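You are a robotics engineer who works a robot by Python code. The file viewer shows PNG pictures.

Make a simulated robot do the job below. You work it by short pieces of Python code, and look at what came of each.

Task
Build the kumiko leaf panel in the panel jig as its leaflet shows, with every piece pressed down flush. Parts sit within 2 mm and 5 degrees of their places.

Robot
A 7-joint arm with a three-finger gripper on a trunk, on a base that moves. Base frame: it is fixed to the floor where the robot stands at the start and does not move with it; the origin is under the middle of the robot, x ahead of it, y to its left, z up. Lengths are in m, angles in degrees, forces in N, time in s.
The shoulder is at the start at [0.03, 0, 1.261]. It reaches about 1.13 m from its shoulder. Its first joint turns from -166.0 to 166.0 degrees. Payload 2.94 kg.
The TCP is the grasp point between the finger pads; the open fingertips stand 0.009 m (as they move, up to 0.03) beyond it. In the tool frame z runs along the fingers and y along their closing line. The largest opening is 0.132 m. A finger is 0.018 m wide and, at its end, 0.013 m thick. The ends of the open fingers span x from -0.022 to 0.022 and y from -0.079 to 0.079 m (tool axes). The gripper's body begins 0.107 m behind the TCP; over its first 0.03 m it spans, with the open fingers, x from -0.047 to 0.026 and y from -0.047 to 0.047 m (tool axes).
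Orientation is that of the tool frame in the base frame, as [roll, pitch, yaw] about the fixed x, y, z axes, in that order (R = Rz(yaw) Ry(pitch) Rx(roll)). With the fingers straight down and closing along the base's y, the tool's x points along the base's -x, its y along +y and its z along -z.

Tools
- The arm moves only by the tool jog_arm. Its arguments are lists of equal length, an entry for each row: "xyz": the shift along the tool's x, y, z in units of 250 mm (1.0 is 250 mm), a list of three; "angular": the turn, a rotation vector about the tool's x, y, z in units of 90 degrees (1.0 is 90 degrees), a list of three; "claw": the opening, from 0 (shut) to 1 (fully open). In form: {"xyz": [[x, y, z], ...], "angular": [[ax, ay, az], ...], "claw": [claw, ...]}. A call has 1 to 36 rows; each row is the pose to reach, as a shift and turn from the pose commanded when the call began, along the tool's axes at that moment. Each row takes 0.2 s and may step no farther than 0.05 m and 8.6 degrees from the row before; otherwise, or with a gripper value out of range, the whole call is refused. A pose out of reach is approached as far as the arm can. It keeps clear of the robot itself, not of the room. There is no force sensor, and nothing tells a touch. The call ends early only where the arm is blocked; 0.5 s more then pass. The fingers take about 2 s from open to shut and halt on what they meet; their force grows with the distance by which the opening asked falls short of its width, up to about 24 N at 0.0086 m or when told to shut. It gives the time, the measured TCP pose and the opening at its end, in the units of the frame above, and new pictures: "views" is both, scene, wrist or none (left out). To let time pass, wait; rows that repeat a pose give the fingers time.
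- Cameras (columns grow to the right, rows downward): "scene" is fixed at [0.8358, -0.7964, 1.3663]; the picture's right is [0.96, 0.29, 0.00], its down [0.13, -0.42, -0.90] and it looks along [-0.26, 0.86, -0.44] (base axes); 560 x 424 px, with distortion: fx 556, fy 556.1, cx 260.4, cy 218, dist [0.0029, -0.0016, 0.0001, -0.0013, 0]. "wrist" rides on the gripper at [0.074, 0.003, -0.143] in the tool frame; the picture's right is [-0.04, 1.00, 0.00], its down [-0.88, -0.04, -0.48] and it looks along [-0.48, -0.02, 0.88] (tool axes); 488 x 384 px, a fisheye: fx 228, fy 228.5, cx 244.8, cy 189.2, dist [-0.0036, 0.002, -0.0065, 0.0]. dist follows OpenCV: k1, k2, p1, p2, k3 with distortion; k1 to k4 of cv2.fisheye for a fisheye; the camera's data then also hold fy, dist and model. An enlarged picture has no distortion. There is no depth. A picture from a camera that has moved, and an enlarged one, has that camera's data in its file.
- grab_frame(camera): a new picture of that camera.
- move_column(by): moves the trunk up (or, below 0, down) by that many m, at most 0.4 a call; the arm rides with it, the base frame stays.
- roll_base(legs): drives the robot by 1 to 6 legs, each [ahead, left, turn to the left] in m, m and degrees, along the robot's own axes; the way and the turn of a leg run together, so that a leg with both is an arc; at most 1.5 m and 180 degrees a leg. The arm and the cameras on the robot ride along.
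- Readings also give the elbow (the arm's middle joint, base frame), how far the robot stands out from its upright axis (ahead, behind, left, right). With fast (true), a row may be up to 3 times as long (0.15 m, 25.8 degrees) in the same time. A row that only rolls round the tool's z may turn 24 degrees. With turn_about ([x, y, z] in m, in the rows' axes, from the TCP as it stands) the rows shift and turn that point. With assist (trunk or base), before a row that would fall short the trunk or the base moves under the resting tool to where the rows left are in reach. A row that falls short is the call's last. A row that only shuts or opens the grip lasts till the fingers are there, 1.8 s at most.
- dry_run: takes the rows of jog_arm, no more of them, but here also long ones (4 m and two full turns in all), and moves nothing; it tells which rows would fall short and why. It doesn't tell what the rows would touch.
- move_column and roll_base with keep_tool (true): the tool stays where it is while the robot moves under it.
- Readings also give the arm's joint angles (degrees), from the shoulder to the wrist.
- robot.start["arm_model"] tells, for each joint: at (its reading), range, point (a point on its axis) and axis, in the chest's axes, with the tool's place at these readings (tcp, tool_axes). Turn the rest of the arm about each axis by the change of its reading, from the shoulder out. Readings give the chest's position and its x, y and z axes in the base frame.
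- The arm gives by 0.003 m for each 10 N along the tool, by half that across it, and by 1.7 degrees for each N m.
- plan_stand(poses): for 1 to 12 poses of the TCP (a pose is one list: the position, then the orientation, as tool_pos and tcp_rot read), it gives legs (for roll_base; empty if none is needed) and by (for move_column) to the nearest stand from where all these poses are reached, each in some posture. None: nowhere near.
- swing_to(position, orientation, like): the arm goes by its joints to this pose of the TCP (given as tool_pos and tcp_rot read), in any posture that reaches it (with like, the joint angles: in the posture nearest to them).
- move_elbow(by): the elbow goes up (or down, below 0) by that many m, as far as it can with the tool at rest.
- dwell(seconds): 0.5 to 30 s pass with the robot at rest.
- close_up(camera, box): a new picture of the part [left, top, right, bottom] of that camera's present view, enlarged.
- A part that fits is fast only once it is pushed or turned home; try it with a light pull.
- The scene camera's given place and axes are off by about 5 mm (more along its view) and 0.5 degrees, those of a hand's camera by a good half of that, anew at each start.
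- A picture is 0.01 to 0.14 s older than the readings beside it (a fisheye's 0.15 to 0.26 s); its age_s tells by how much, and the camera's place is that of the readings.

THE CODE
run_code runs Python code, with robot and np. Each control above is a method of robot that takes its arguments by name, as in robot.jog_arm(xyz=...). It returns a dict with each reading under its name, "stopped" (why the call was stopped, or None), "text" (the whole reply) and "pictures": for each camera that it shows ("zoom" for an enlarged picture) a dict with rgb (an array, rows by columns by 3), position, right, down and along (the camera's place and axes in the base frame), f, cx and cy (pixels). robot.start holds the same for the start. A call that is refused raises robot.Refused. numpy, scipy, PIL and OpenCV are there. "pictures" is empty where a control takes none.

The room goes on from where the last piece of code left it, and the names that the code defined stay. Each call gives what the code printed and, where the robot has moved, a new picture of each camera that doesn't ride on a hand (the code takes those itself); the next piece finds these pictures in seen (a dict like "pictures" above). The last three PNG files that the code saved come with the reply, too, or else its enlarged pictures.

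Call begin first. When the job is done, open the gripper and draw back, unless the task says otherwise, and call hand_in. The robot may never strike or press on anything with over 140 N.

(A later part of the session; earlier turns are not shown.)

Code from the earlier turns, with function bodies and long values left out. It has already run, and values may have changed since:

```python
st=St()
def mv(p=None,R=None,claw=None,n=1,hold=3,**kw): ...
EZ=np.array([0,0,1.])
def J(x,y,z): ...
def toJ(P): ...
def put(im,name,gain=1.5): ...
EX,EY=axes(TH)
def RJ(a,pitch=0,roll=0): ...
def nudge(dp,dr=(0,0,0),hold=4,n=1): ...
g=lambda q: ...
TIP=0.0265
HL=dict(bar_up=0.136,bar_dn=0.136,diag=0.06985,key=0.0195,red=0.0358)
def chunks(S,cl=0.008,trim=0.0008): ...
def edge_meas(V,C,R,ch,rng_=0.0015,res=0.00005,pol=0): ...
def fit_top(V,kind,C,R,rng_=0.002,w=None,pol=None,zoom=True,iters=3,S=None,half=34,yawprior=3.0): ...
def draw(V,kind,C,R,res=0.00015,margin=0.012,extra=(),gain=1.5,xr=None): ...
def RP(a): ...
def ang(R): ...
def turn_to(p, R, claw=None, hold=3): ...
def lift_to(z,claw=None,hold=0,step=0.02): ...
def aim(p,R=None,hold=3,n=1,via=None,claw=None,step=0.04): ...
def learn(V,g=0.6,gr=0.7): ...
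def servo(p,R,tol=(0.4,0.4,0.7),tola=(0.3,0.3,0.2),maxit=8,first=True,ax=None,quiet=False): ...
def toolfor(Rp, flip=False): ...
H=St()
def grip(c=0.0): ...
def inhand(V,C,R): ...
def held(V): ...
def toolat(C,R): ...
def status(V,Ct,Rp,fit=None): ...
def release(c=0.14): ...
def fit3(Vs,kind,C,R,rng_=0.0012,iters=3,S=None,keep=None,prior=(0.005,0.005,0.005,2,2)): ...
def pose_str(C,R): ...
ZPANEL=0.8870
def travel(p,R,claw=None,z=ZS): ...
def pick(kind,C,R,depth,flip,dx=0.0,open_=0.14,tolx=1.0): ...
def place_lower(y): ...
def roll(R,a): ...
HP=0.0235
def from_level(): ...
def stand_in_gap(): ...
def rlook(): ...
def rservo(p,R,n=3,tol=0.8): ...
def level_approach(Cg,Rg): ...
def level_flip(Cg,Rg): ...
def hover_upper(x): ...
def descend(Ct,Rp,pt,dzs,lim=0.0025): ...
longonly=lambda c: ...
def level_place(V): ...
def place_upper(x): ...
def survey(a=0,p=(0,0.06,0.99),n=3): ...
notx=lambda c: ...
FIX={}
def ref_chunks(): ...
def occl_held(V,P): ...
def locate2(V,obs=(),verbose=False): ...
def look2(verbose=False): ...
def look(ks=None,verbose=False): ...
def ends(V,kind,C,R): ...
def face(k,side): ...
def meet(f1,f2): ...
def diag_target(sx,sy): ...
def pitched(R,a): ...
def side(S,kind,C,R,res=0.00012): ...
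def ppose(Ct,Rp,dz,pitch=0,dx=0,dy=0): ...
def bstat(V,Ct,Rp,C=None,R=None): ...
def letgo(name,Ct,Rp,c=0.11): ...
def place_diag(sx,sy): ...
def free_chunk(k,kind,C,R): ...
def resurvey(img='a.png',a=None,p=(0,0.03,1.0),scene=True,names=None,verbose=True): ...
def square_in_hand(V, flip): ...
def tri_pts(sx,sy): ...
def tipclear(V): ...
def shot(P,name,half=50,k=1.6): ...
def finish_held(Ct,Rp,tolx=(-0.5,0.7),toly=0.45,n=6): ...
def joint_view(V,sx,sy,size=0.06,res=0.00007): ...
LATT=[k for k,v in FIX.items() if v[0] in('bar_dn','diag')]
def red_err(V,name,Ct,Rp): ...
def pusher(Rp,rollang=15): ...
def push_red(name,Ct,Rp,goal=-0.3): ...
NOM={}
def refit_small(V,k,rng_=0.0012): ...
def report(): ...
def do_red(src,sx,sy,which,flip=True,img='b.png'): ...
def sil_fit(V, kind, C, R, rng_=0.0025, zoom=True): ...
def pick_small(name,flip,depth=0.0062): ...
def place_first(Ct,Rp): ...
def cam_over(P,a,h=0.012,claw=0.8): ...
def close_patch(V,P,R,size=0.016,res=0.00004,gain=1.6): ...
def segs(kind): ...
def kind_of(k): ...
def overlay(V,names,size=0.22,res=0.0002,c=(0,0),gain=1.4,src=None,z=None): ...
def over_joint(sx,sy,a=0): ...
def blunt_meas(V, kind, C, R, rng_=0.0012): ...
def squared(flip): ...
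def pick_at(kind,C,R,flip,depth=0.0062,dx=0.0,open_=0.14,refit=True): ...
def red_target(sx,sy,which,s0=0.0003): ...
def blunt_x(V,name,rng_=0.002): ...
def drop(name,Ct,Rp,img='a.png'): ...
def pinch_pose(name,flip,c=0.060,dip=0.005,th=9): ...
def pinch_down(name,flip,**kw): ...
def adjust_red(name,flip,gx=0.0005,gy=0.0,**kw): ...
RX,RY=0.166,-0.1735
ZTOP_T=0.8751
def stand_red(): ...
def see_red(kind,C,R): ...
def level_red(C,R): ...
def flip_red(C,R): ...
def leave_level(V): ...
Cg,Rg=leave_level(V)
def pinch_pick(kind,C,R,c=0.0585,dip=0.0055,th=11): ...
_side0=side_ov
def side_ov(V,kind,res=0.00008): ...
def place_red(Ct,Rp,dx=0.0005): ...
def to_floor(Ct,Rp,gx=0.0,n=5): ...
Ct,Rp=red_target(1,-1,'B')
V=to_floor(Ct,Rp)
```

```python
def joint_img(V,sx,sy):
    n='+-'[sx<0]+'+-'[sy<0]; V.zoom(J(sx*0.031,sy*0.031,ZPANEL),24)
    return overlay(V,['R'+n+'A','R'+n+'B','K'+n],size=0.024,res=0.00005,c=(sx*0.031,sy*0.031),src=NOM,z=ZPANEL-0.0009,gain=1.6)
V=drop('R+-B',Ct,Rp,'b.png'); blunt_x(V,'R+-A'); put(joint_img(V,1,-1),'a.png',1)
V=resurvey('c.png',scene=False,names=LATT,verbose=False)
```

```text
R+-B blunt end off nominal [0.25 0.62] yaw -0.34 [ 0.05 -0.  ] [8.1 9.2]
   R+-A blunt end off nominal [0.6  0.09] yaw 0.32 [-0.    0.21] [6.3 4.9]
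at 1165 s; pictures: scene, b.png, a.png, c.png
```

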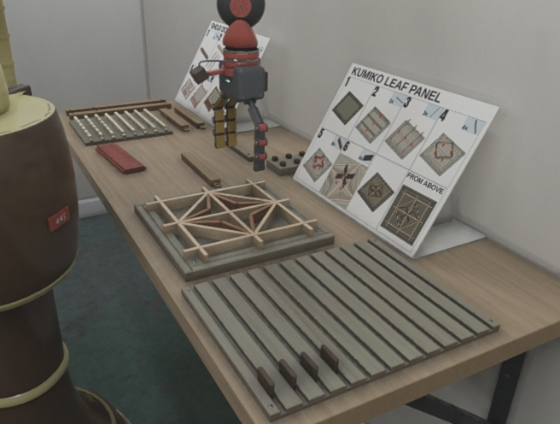

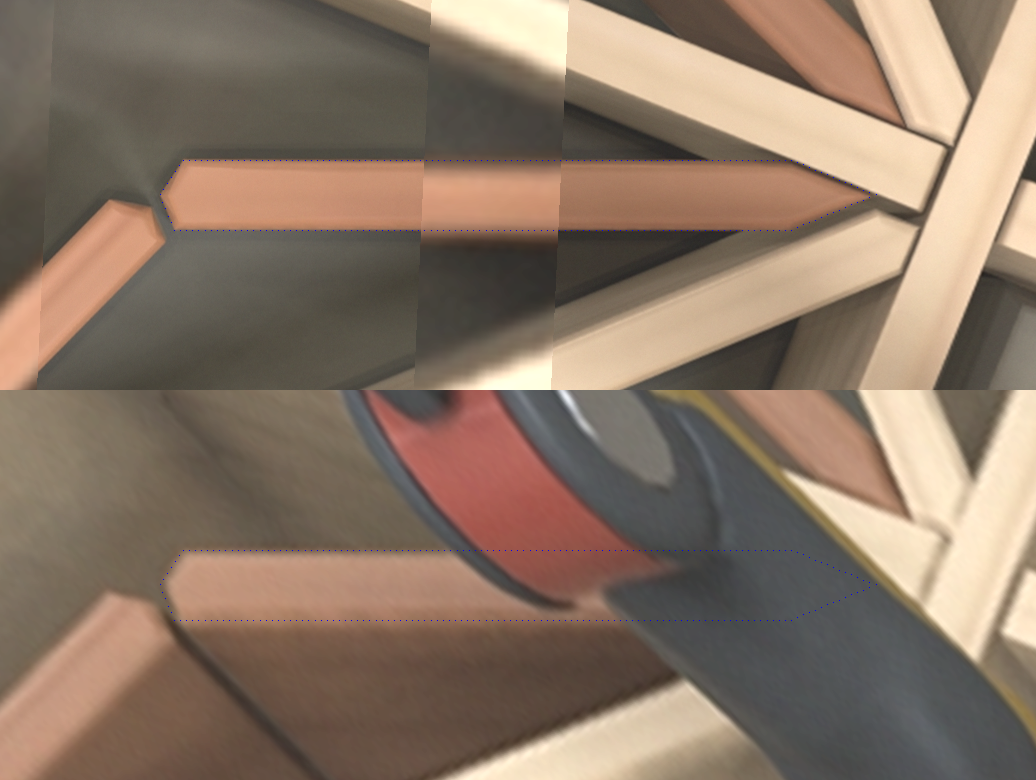

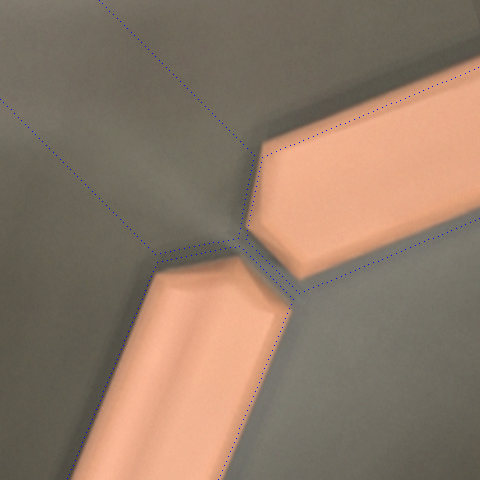

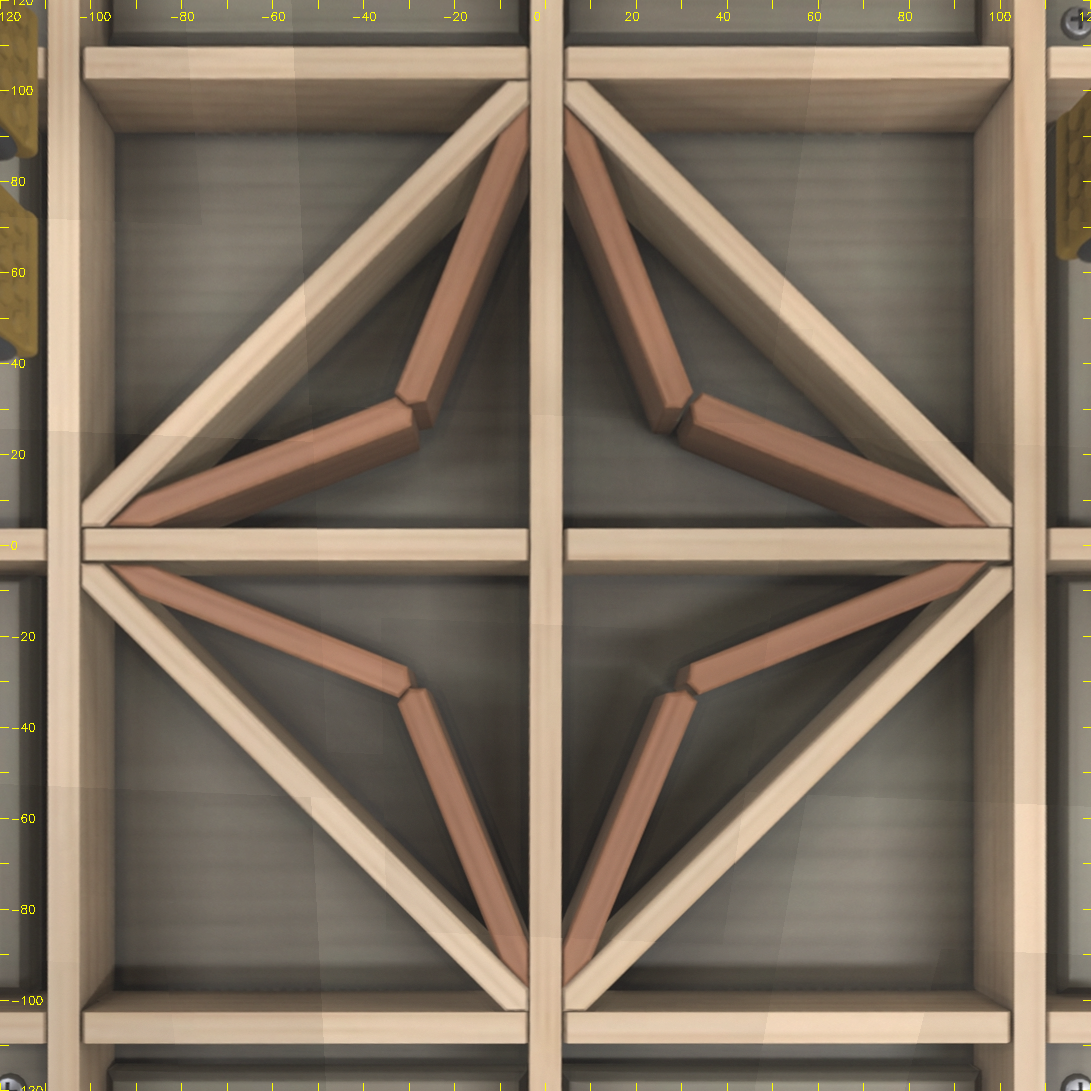

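```python
def measure_red(name,flip=True):
    kind,C,R=FIX[name]; a=ang(R)+(-90 if flip else 90); V=cam_over(C-R[:,0]*HL[kind],a,0.015,0.6); learn(V,0.8,0.7); blunt_x(V,name); return V
def extract(name):
    V=measure_red(name); kind,C,R=FIX[name]; put(draw(V,kind,C-EZ*0.0009,R,res=0.0001,margin=0.016),'a.png',1)
    V=pinch_down(name,True,c=0.0585,dip=0.0055,th=11)
    w=grip(); print('w',w); assert 0.005<w<0.009
    V=look(); inhand(V,C,R); H.kind=kind; squared(True); del FIX[name]
    lift_to(st.p[2]+0.032,step=0.005,hold=3); V=look(); C,R=held(V); d=blunt_meas(V,kind,C,R,0.0015)
    V.zoom(C+R[:,0]*0.025,30); put(draw(V,kind,C-R[:,2]*0.0009,R,res=0.00008),'c.png',1); put(side_ov(V,'red'),'b.png',1.5)
    return V
V=extract('R++A')
```

```text
R++A blunt end off nominal [-0.47  1.26] yaw -1.33 [-0.01  0.04] [15.7 10.3]
  pinch pose error [-1.22 -0.36  0.91] 99/106
  pinch pose error [-1.23 -0.25  0.88] 99/106
w 0.0071
   blunt shift 0.18 faces [-0.07  0.07] [3.1 5.2] foot
at 1181 s; pictures: scene, a.png, c.png, b.png
```

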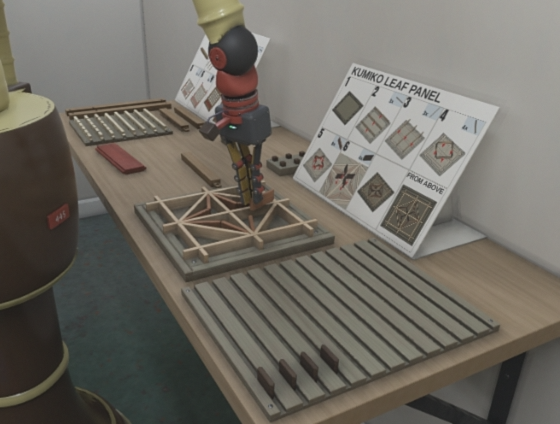

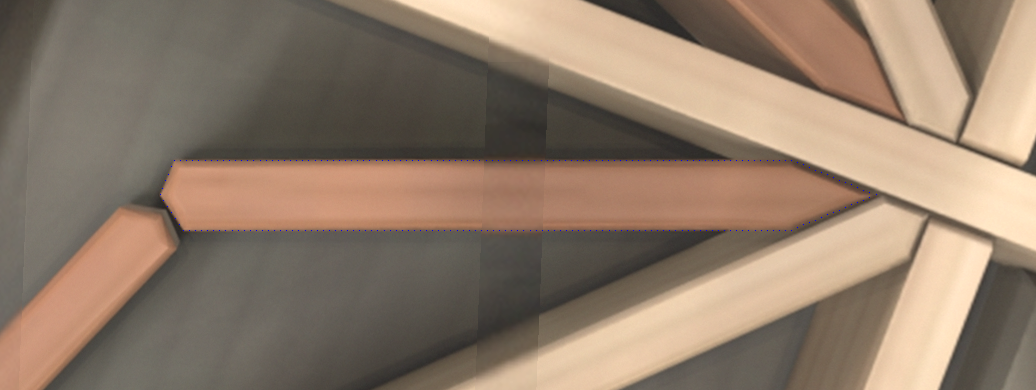

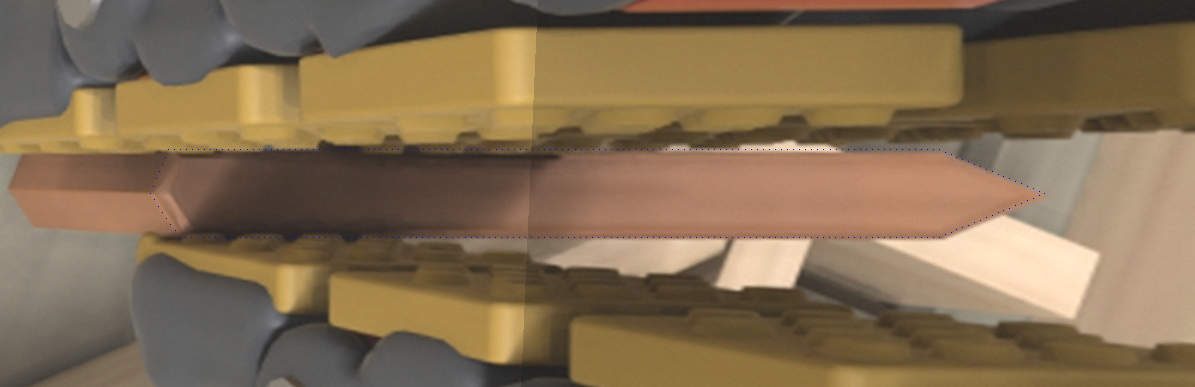

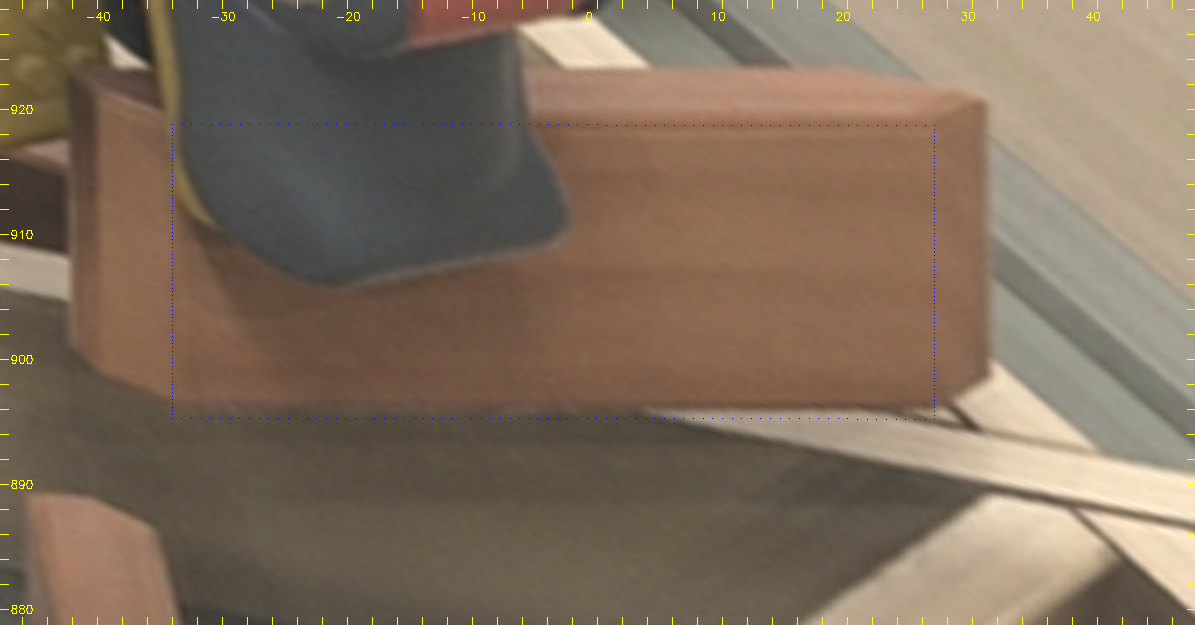

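```python
def see_red(kind,C,R):
    travel(J(RX,-0.135,0.95),RJ(0),0.4,z=0.95); aim(J(RX,-0.135,0.95),RJ(0),hold=3); V=look(); learn(V,0.8,0.7)
    C,R,info=fit_top(V,kind,C-EZ*0.0009,R,rng_=0.003); V.zoom(C-R[:,0]*0.03,24)
    ch=[c for c in chunks(segs(kind),cl=0.02,trim=0.001) if c[2][0]<-0.3]
    for rg in (0.0015,0.0007):
        M=edge_meas(V,C,R,ch,rg,pol=0); C=C+R[:,0]*np.mean([m[0]/c[2][0] for c,m in zip(ch,M)])
    put(draw(V,kind,C,R,res=0.00008),'c.png',1); C=C+EZ*0.0009
    print('standing',kind,pose_str(C,R),info['inl'],info['n'],V.ok)
    return C,R
Cg,Rg=stand_red(); assert toJ(Cg)[1]>-0.177
V=level_red(Cg,Rg)
```

```text
tool-held err [-0.75 -0.83  3.02] tilt/yaw [0.24 0.08 0.18] load [ 0.7  1.  -0.1] scr 1
tool-held err [-1.68  1.55 -0.27] tilt/yaw [ 0.22 -0.01  0.26] load [ 1.7 -1.3  0.5] scr 1
tool-held err [-0.5   0.03 -0.19] tilt/yaw [ 0.23 -0.03  0.12] load [0.5 0.1 0.4] scr 1
standing red [ 166.8 -173.8  875.1] yaw 90.26 pitch 0.00 15 19 2
  rservo [0.38 0.99 0.31] [-0.06  0.    0.13] -173.9
  rservo [ 0.33  0.74 -0.2 ] [-0.14  0.02  0.17] -173.8
  rservo [-0.81 -0.81 -0.24] [-0.14  0.04  0.18] -173.9
  rservo [-0.36  0.49 -0.23] [-0.11  0.02  0.15] -173.8
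[ 0.167  -0.2096  0.8633] [ 0.1666 -0.2176  0.8631]
at 1207 s; pictures: scene, c.png, a.png, b.png
```

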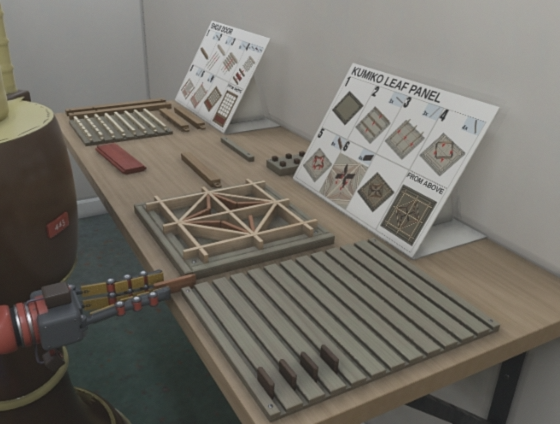

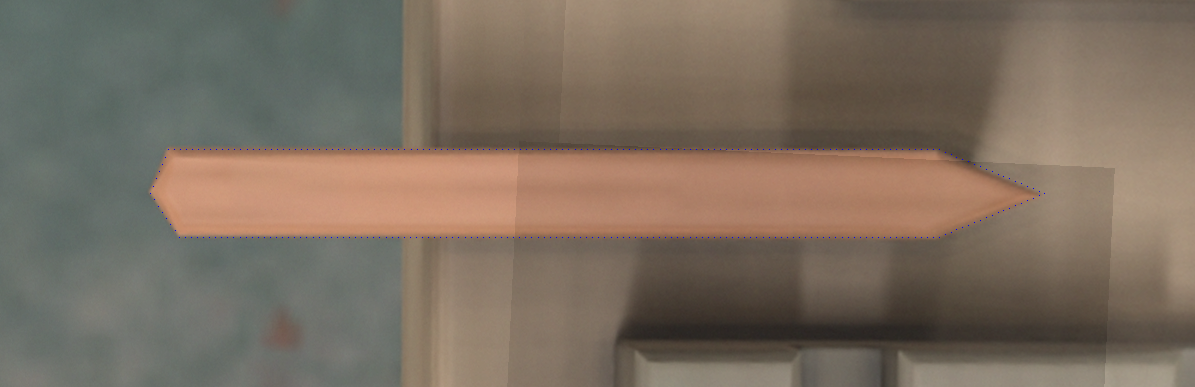

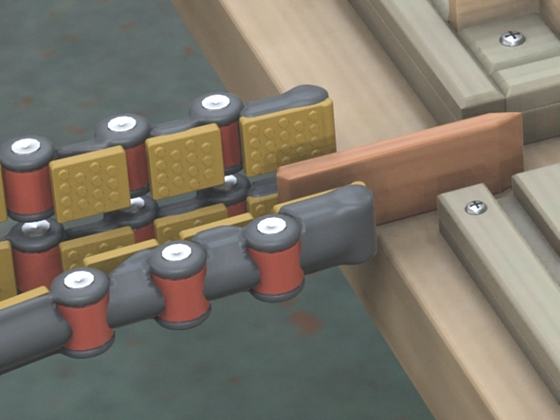

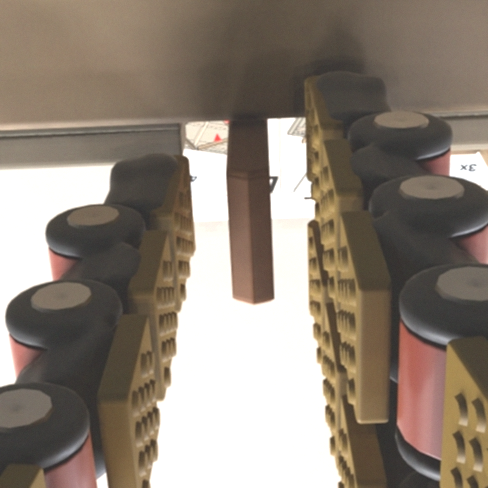

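```python
print(Cg, Rg)
V=flip_red(Cg,Rg)
```

```text
[ 0.4886 -0.1048  0.8751] [[ 0.7099 -0.7043  0.    ]
 [ 0.7043  0.7099  0.    ]
 [ 0.      0.      1.    ]]
width 0.0066
tool-held err [ 1.65 -1.55  5.16] tilt/yaw [0.15 0.06 0.01] load [-0.7  0.6 -0.1] scr 0
tool-held err [-1.25  0.13  0.64] tilt/yaw [ 0.19  0.04 -0.04] load [ 1.3 -0.2 -0.5] scr 0
at 1218 s; pictures: scene, a.png
```

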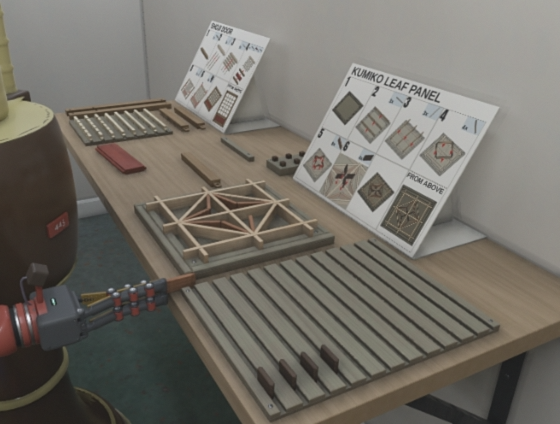

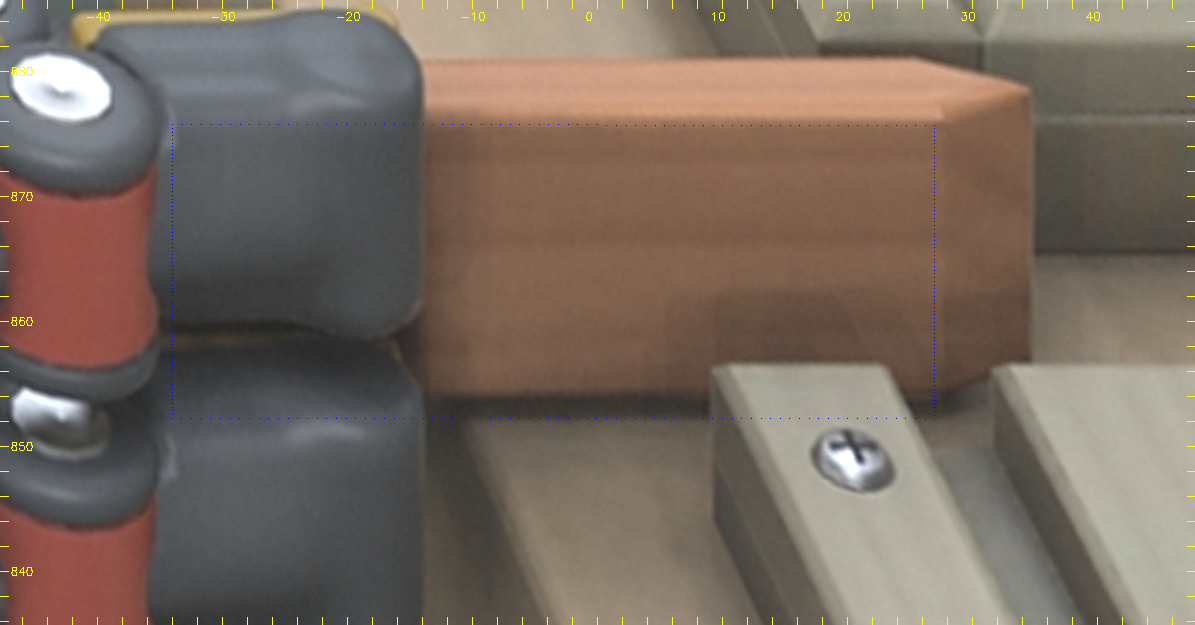

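```python
Cg,Rg=leave_level(V)
print(Cg,Rg)
```

```text
standing redf [ 166.63 -174.76  875.1 ] yaw 90.62 pitch 0.00 15 19 2
[ 0.4878 -0.1053  0.8751] [[ 0.7054 -0.7088  0.    ]
 [ 0.7088  0.7054  0.    ]
 [ 0.      0.      1.    ]]
at 1236 s; pictures: scene, c.png
```

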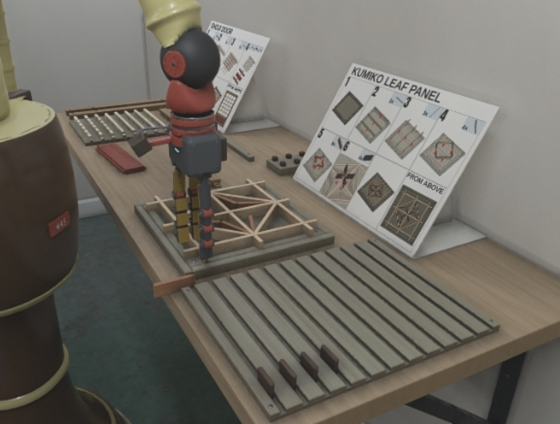

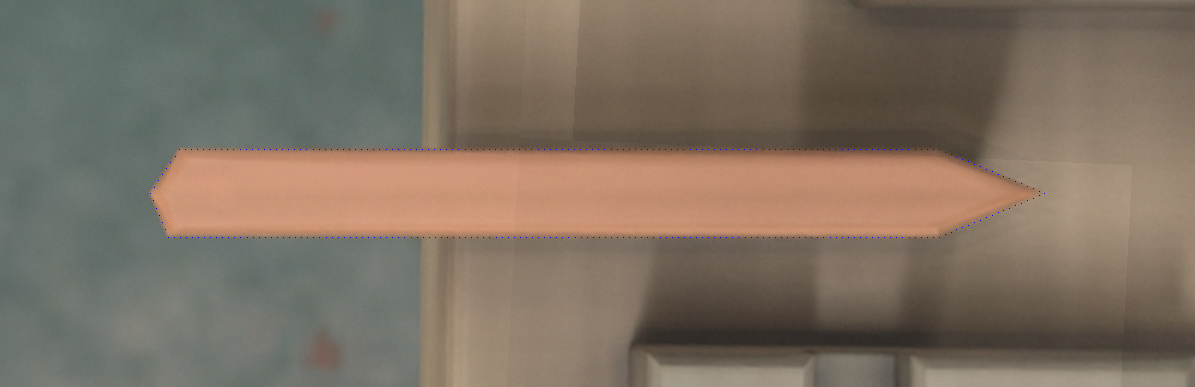

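```python
V=pinch_pick('redf',Cg,Rg)
```

```text
pinch error [0.24 0.27 0.25]
   blunt shift -0.17 faces [-0.22  0.22] [5.1 7. ] foot
 in hand [-22.81  -0.07  25.58] w 0.0067 1
at 1250 s; pictures: scene, c.png, b.png
```

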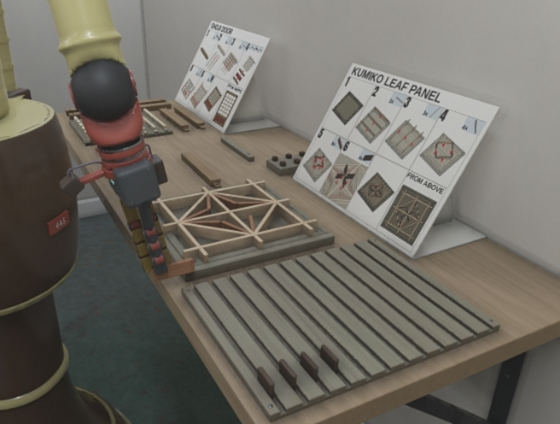

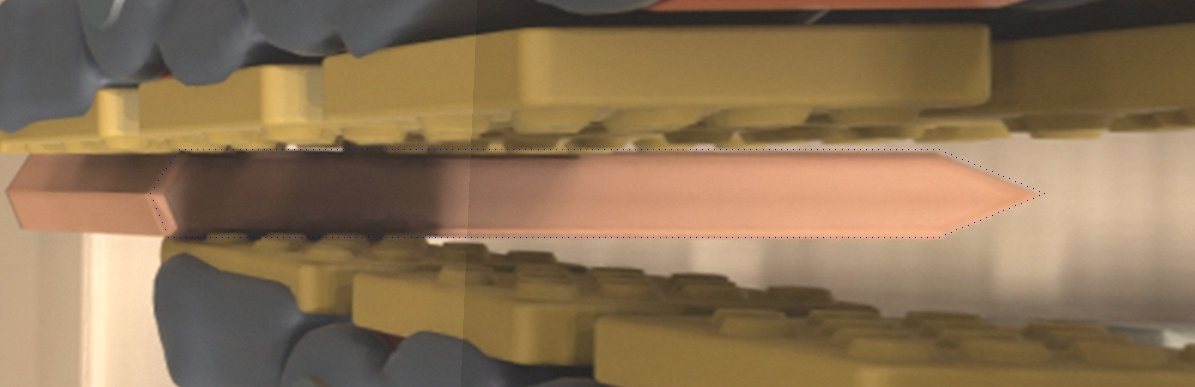

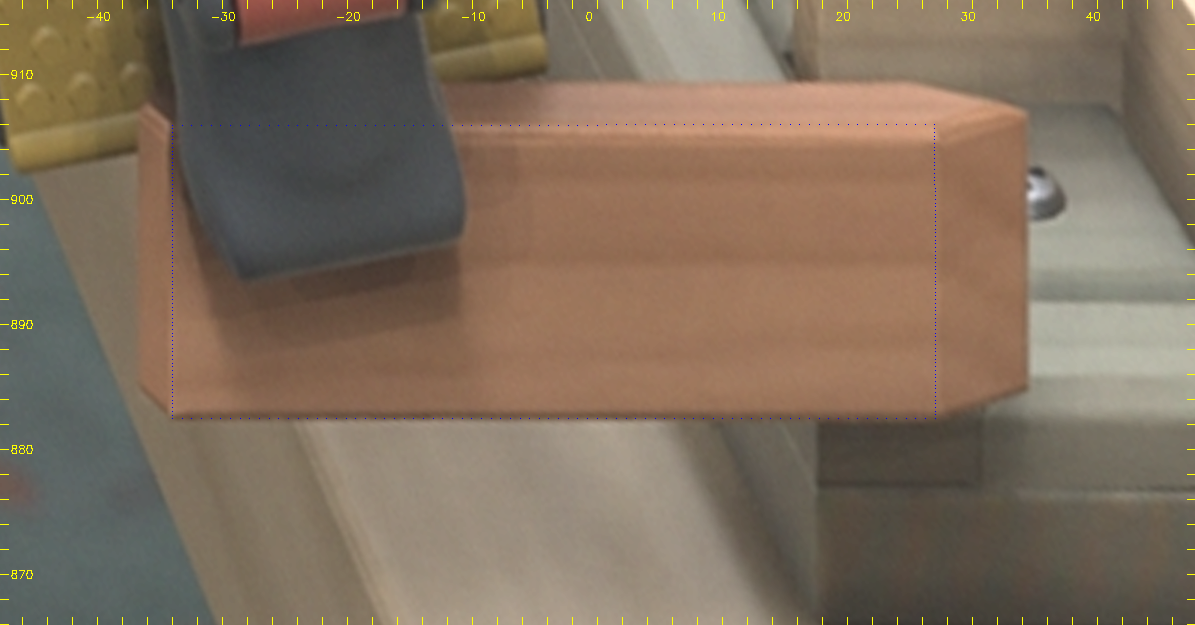

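```python
import inspect
Ct,Rp=red_target(1,1,'A'); V=place_red(Ct,Rp)
```

```text
room beyond nominal 0.04 shift 0.04
  feet -x [-3.76  0.19  2.72] +x [-3.92  0.02 -1.99] load [ 1.6 -0.2 -1.2] 98/118
  feet -x [-1.09  0.51  2.37] +x [-1.24  0.32 -2.33] load [ 1.5 -0.6 -0.8] 98/118
  feet -x [-0.47  0.58  1.66] +x [-0.63  0.38 -3.07] load [ 2.2 -0.6 -0.1] 105/117
  feet -x [ 1.12 -0.29  2.17] +x [ 0.96 -0.45 -2.57] load [ 1.3  0.3 -0.6] 105/117
  feet -x [ 0.34 -0.45 -4.  ] +x [ 0.34 -0.48 -4.39] load [ 2.   0.5 -0.5] 89/113
at 1263 s; pictures: scene, a.png
```

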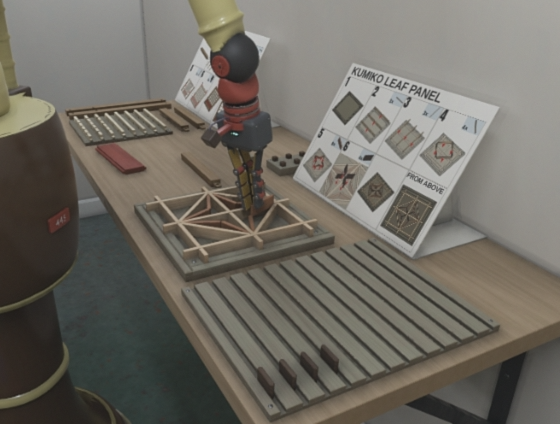

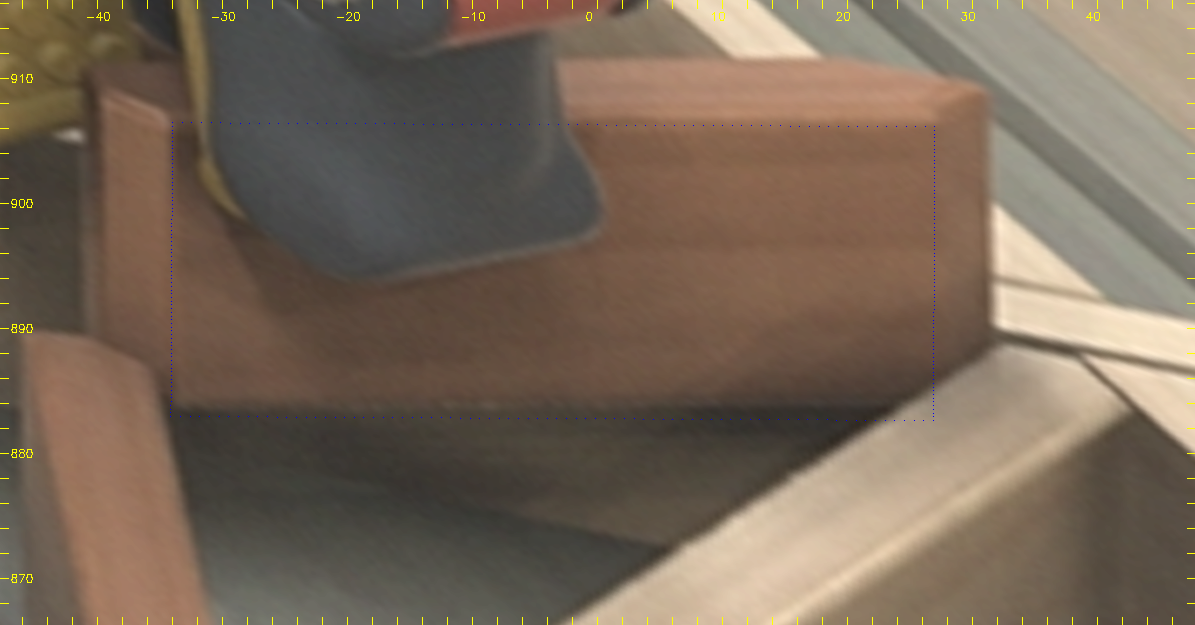

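```python
V=to_floor(Ct,Rp)
V=drop('R++A',Ct,Rp,'b.png'); print(blunt_x(V,'R++B')); put(joint_img(V,1,1),'a.png',1)
```

```text
feet -x [ -0.84   0.27 -15.  ] +x [ -0.84   0.24 -15.45] load [ 0.4 -0.2  0.6] 90/111
  feet -x [ -1.11  -1.21 -22.95] +x [ -1.11  -1.16 -23.41] load [ 0.8  1.3 -0.3] 82/107
  feet -x [ -0.22   0.43 -22.63] +x [ -0.22   0.47 -23.12] load [ 0.6  0.3 -0.6] 80/106
   R++A blunt end off nominal [-0.64 -0.12] yaw -0.24 [ 0.   -0.01] [15.6 12.2]
   R++B blunt end off nominal [ 0.84 -0.62] yaw 0.3 [ 0.04 -0.  ] [7.5 9.6]
[ 0.8377 -0.6161  0.    ]
at 1271 s; pictures: scene, b.png, a.png
```

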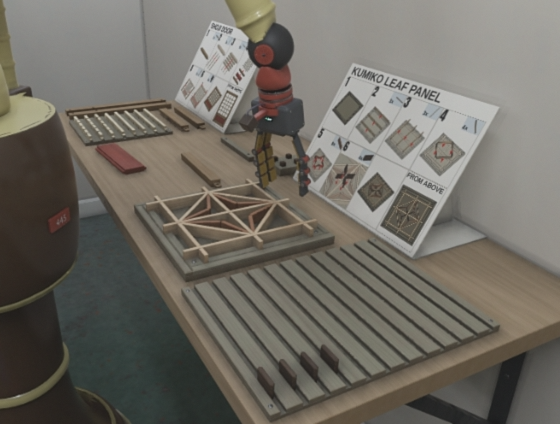

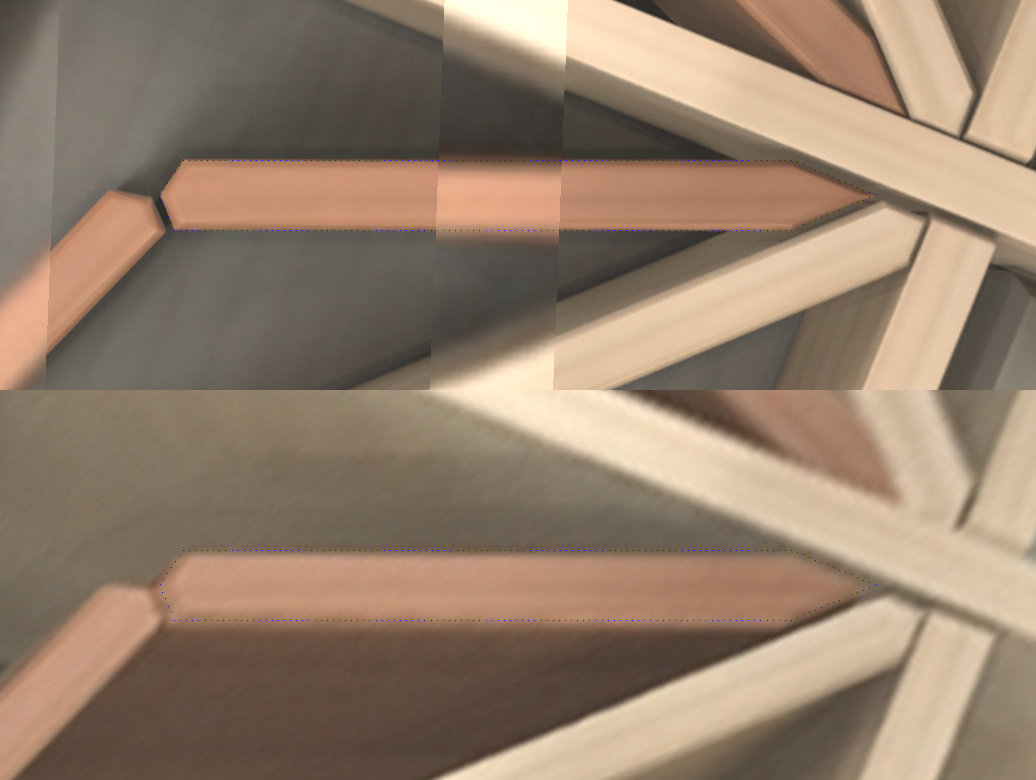

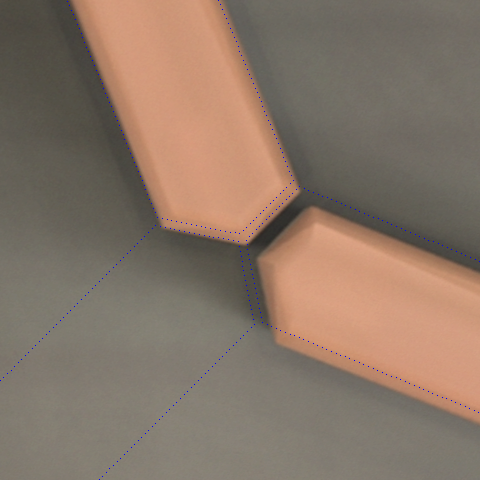

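```python
V=resurvey('c.png',scene=False,names=LATT,verbose=False)
V=extract('R-+B')
```

```text
R-+B blunt end off nominal [-1.33  1.42] yaw -1.43 [0.39 0.  ] [6.3 8.6]
  pinch pose error [-0.2  -1.11 -0.2 ] 84/107
  pinch pose error [-0.27 -0.57  0.23] 78/109
w 0.0068
   blunt shift -0.35 faces [-0.  0.] [8.8 9. ] foot
at 1292 s; pictures: scene, a.png, c.png, b.png
```

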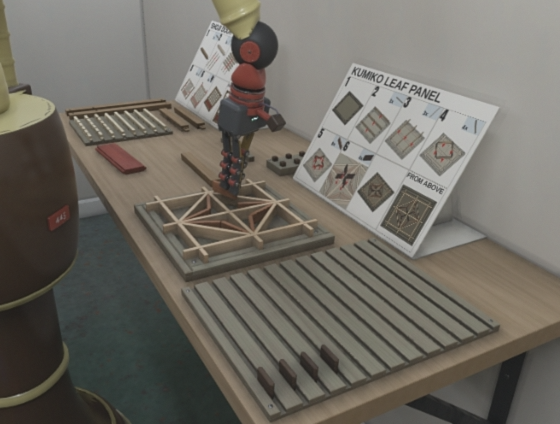

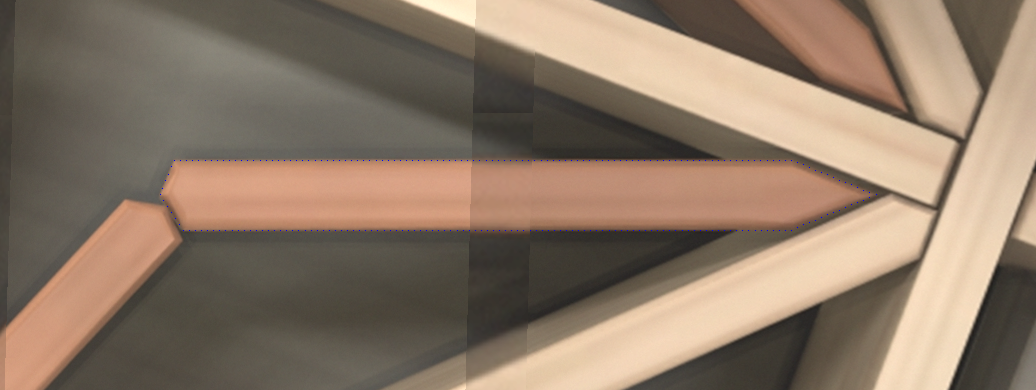

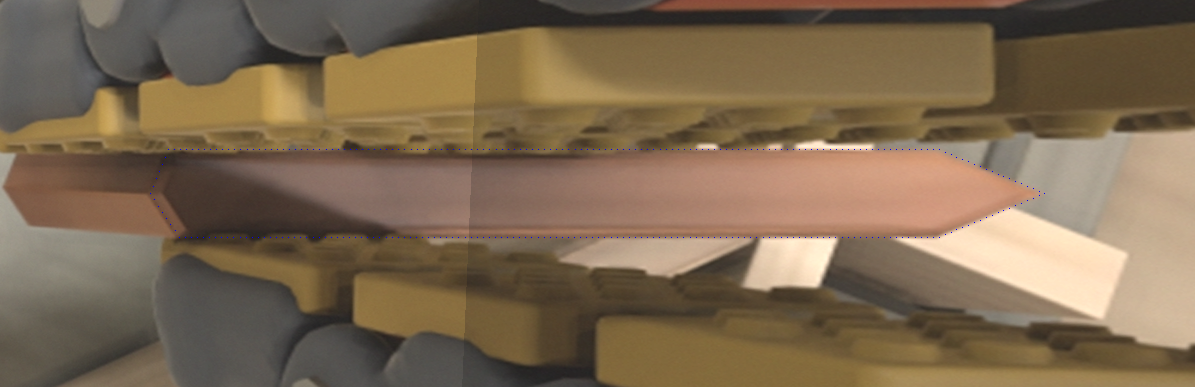

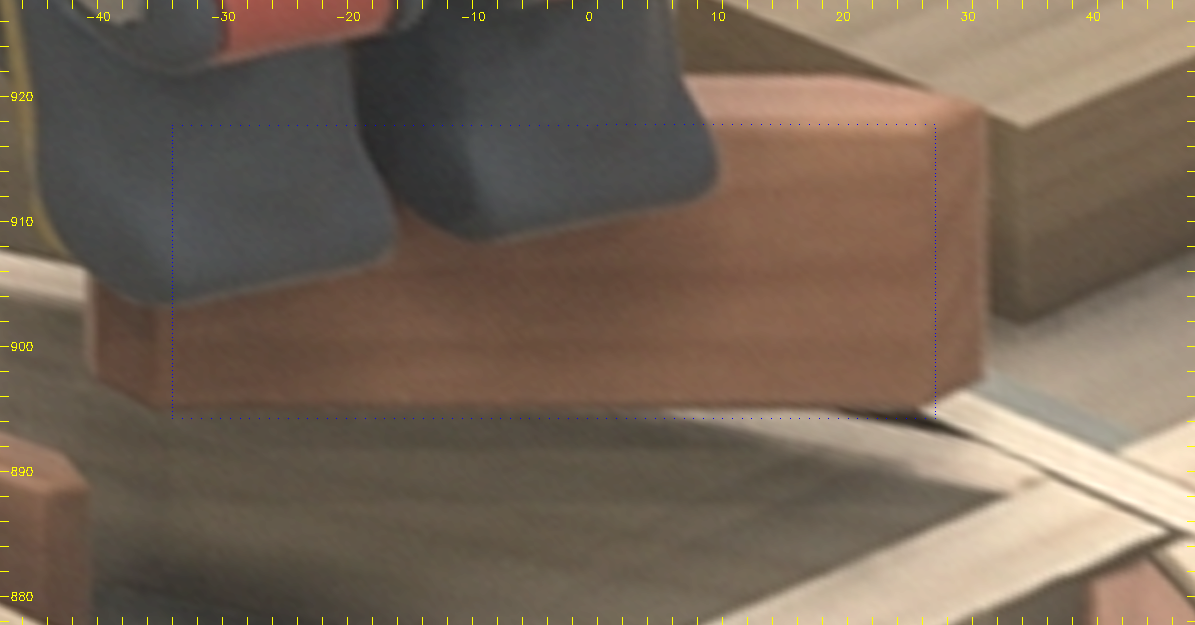

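```python
Cg,Rg=stand_red()
```

```text
no screws
tool-held err [ 0.39 -1.74  3.26] tilt/yaw [ 0.04 -0.04 -0.02] load [-0.4  1.7 -0.2] scr 1
tool-held err [ 0.49 -0.52 -0.44] tilt/yaw [ 0.04 -0.02 -0.01] load [-0.5  0.5  0.6] scr 1
standing red [ 167.78 -173.98  875.1 ] yaw 89.96 pitch 0.00 17 19 2
at 1310 s; pictures: scene, c.png
```

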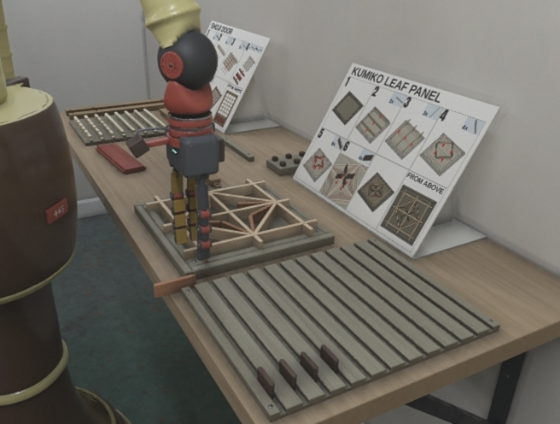

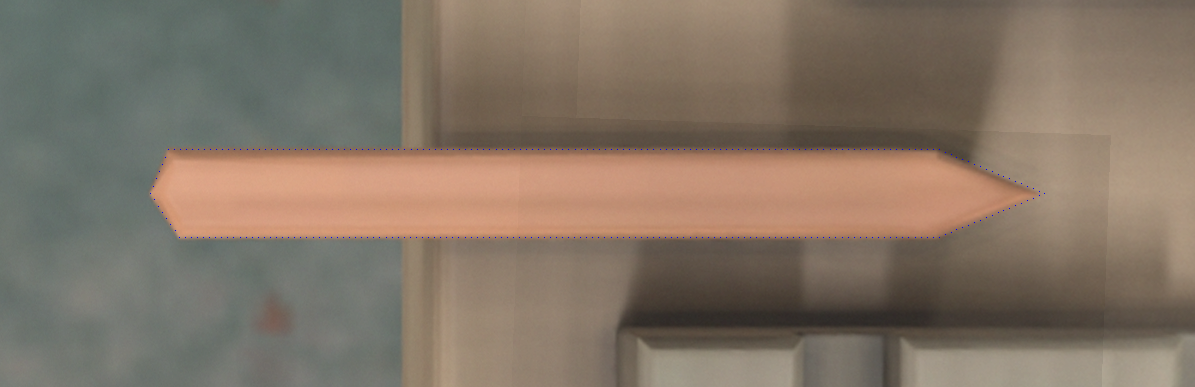

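```python
V=level_red(Cg,Rg)
```

```text
rservo [-2.43 -1.74 -0.17] [-0.06  0.05  0.  ] -173.9
  rservo [-0.32 -1.66 -0.1 ] [-0.12  0.02  0.01] -173.6
  rservo [ 1.57  0.07 -0.04] [-0.13  0.03 -0.06] -173.5
  rservo [-1.02 -1.27  0.97] [-0.13  0.07 -0.01] -173.9
  rservo [-0.06 -0.27  0.84] [-0.12 -0.   -0.06] -173.8
  rservo [0.46 1.87 0.64] [-0.05 -0.01 -0.06] -173.7
[ 0.1678 -0.2098  0.8633] [ 0.1682 -0.2164  0.864 ]
at 1323 s; pictures: scene, a.png, b.png
```

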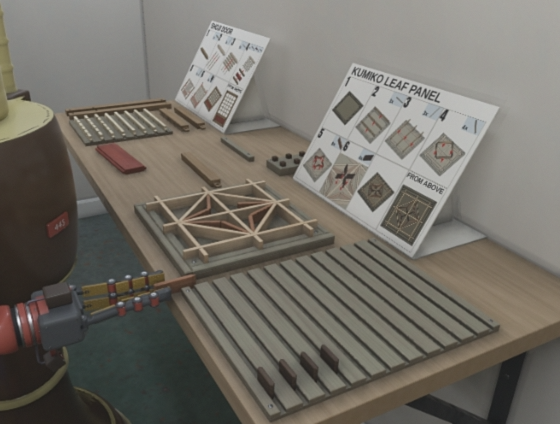

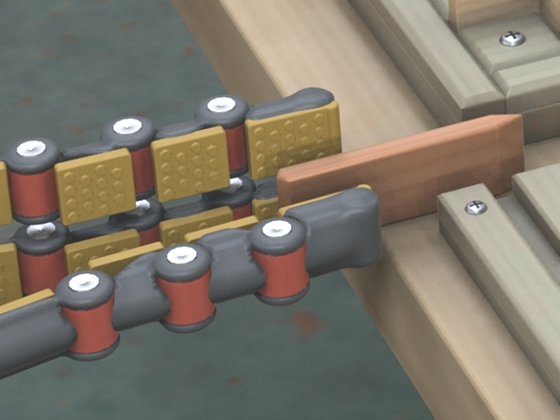

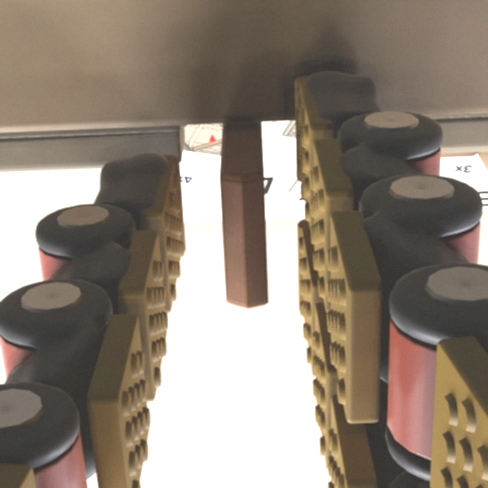

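```python
V=flip_red(Cg,Rg)
```

```text
width 0.0067
tool-held err [-1.09 -1.15  4.65] tilt/yaw [0.42 0.26 0.03] load [0.5 0.4 0.1] scr 0
tool-held err [ 1.55  0.49 -0.69] tilt/yaw [0.4  0.13 0.05] load [-1.5 -0.5  0.8] scr 0
at 1334 s; pictures: scene, a.png
```

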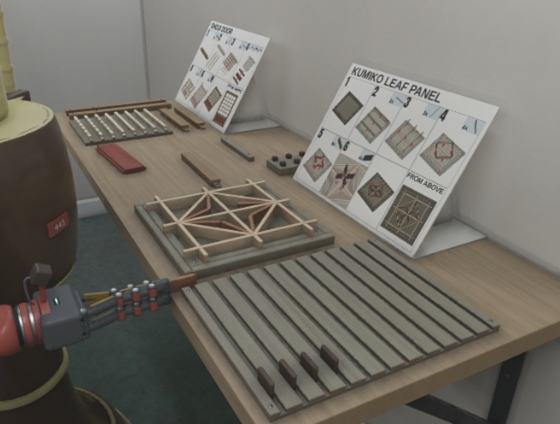

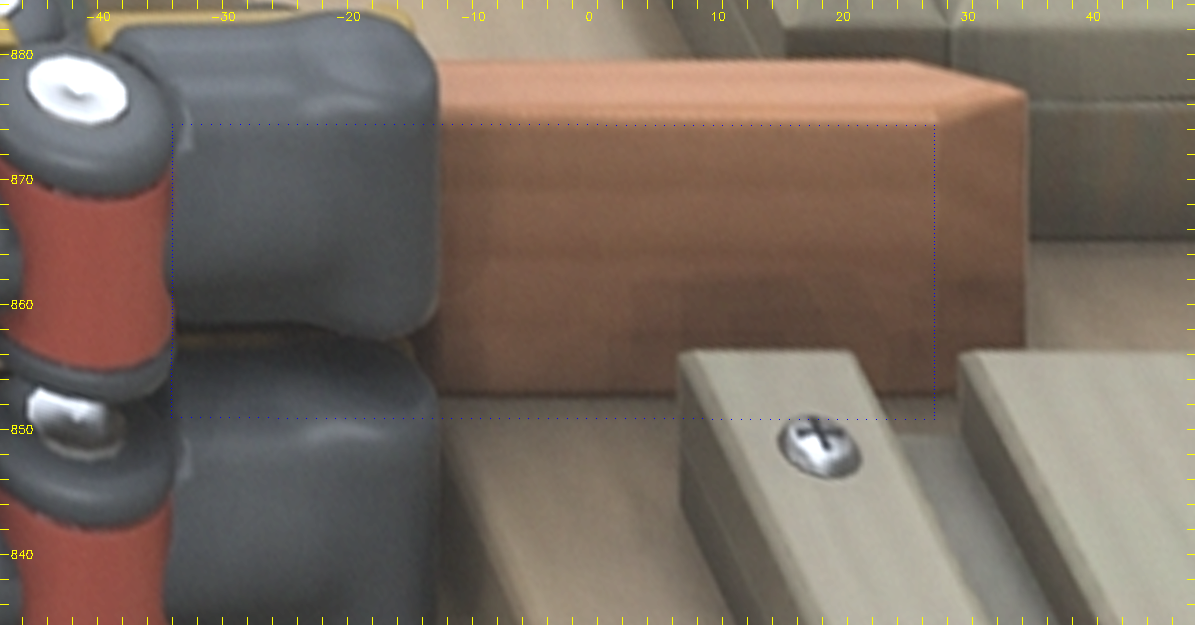

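```python
Cg,Rg=leave_level(V)
```

```text
standing redf [ 165.27 -171.56  875.1 ] yaw 90.23 pitch 0.00 18 19 2
at 1352 s; pictures: scene, c.png
```

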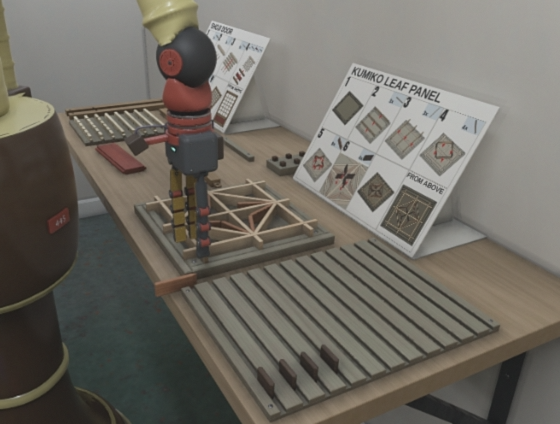

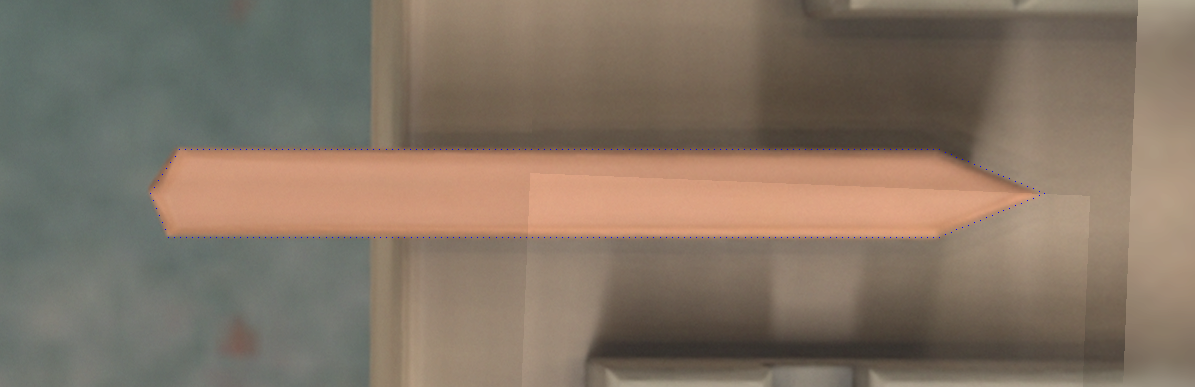

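```python
V=pinch_pick('redf',Cg,Rg)
Ct,Rp=red_target(-1,1,'B')
```

```text
pinch error [0.45 0.26 0.49]
   blunt shift -0.45 faces [ 0.1  -0.11] [3.3 5.2] foot
 in hand [-23.3   -0.07  25.73] w 0.0072 1
room beyond nominal -0.03 shift -0.03
at 1364 s; pictures: scene, c.png, b.png
```

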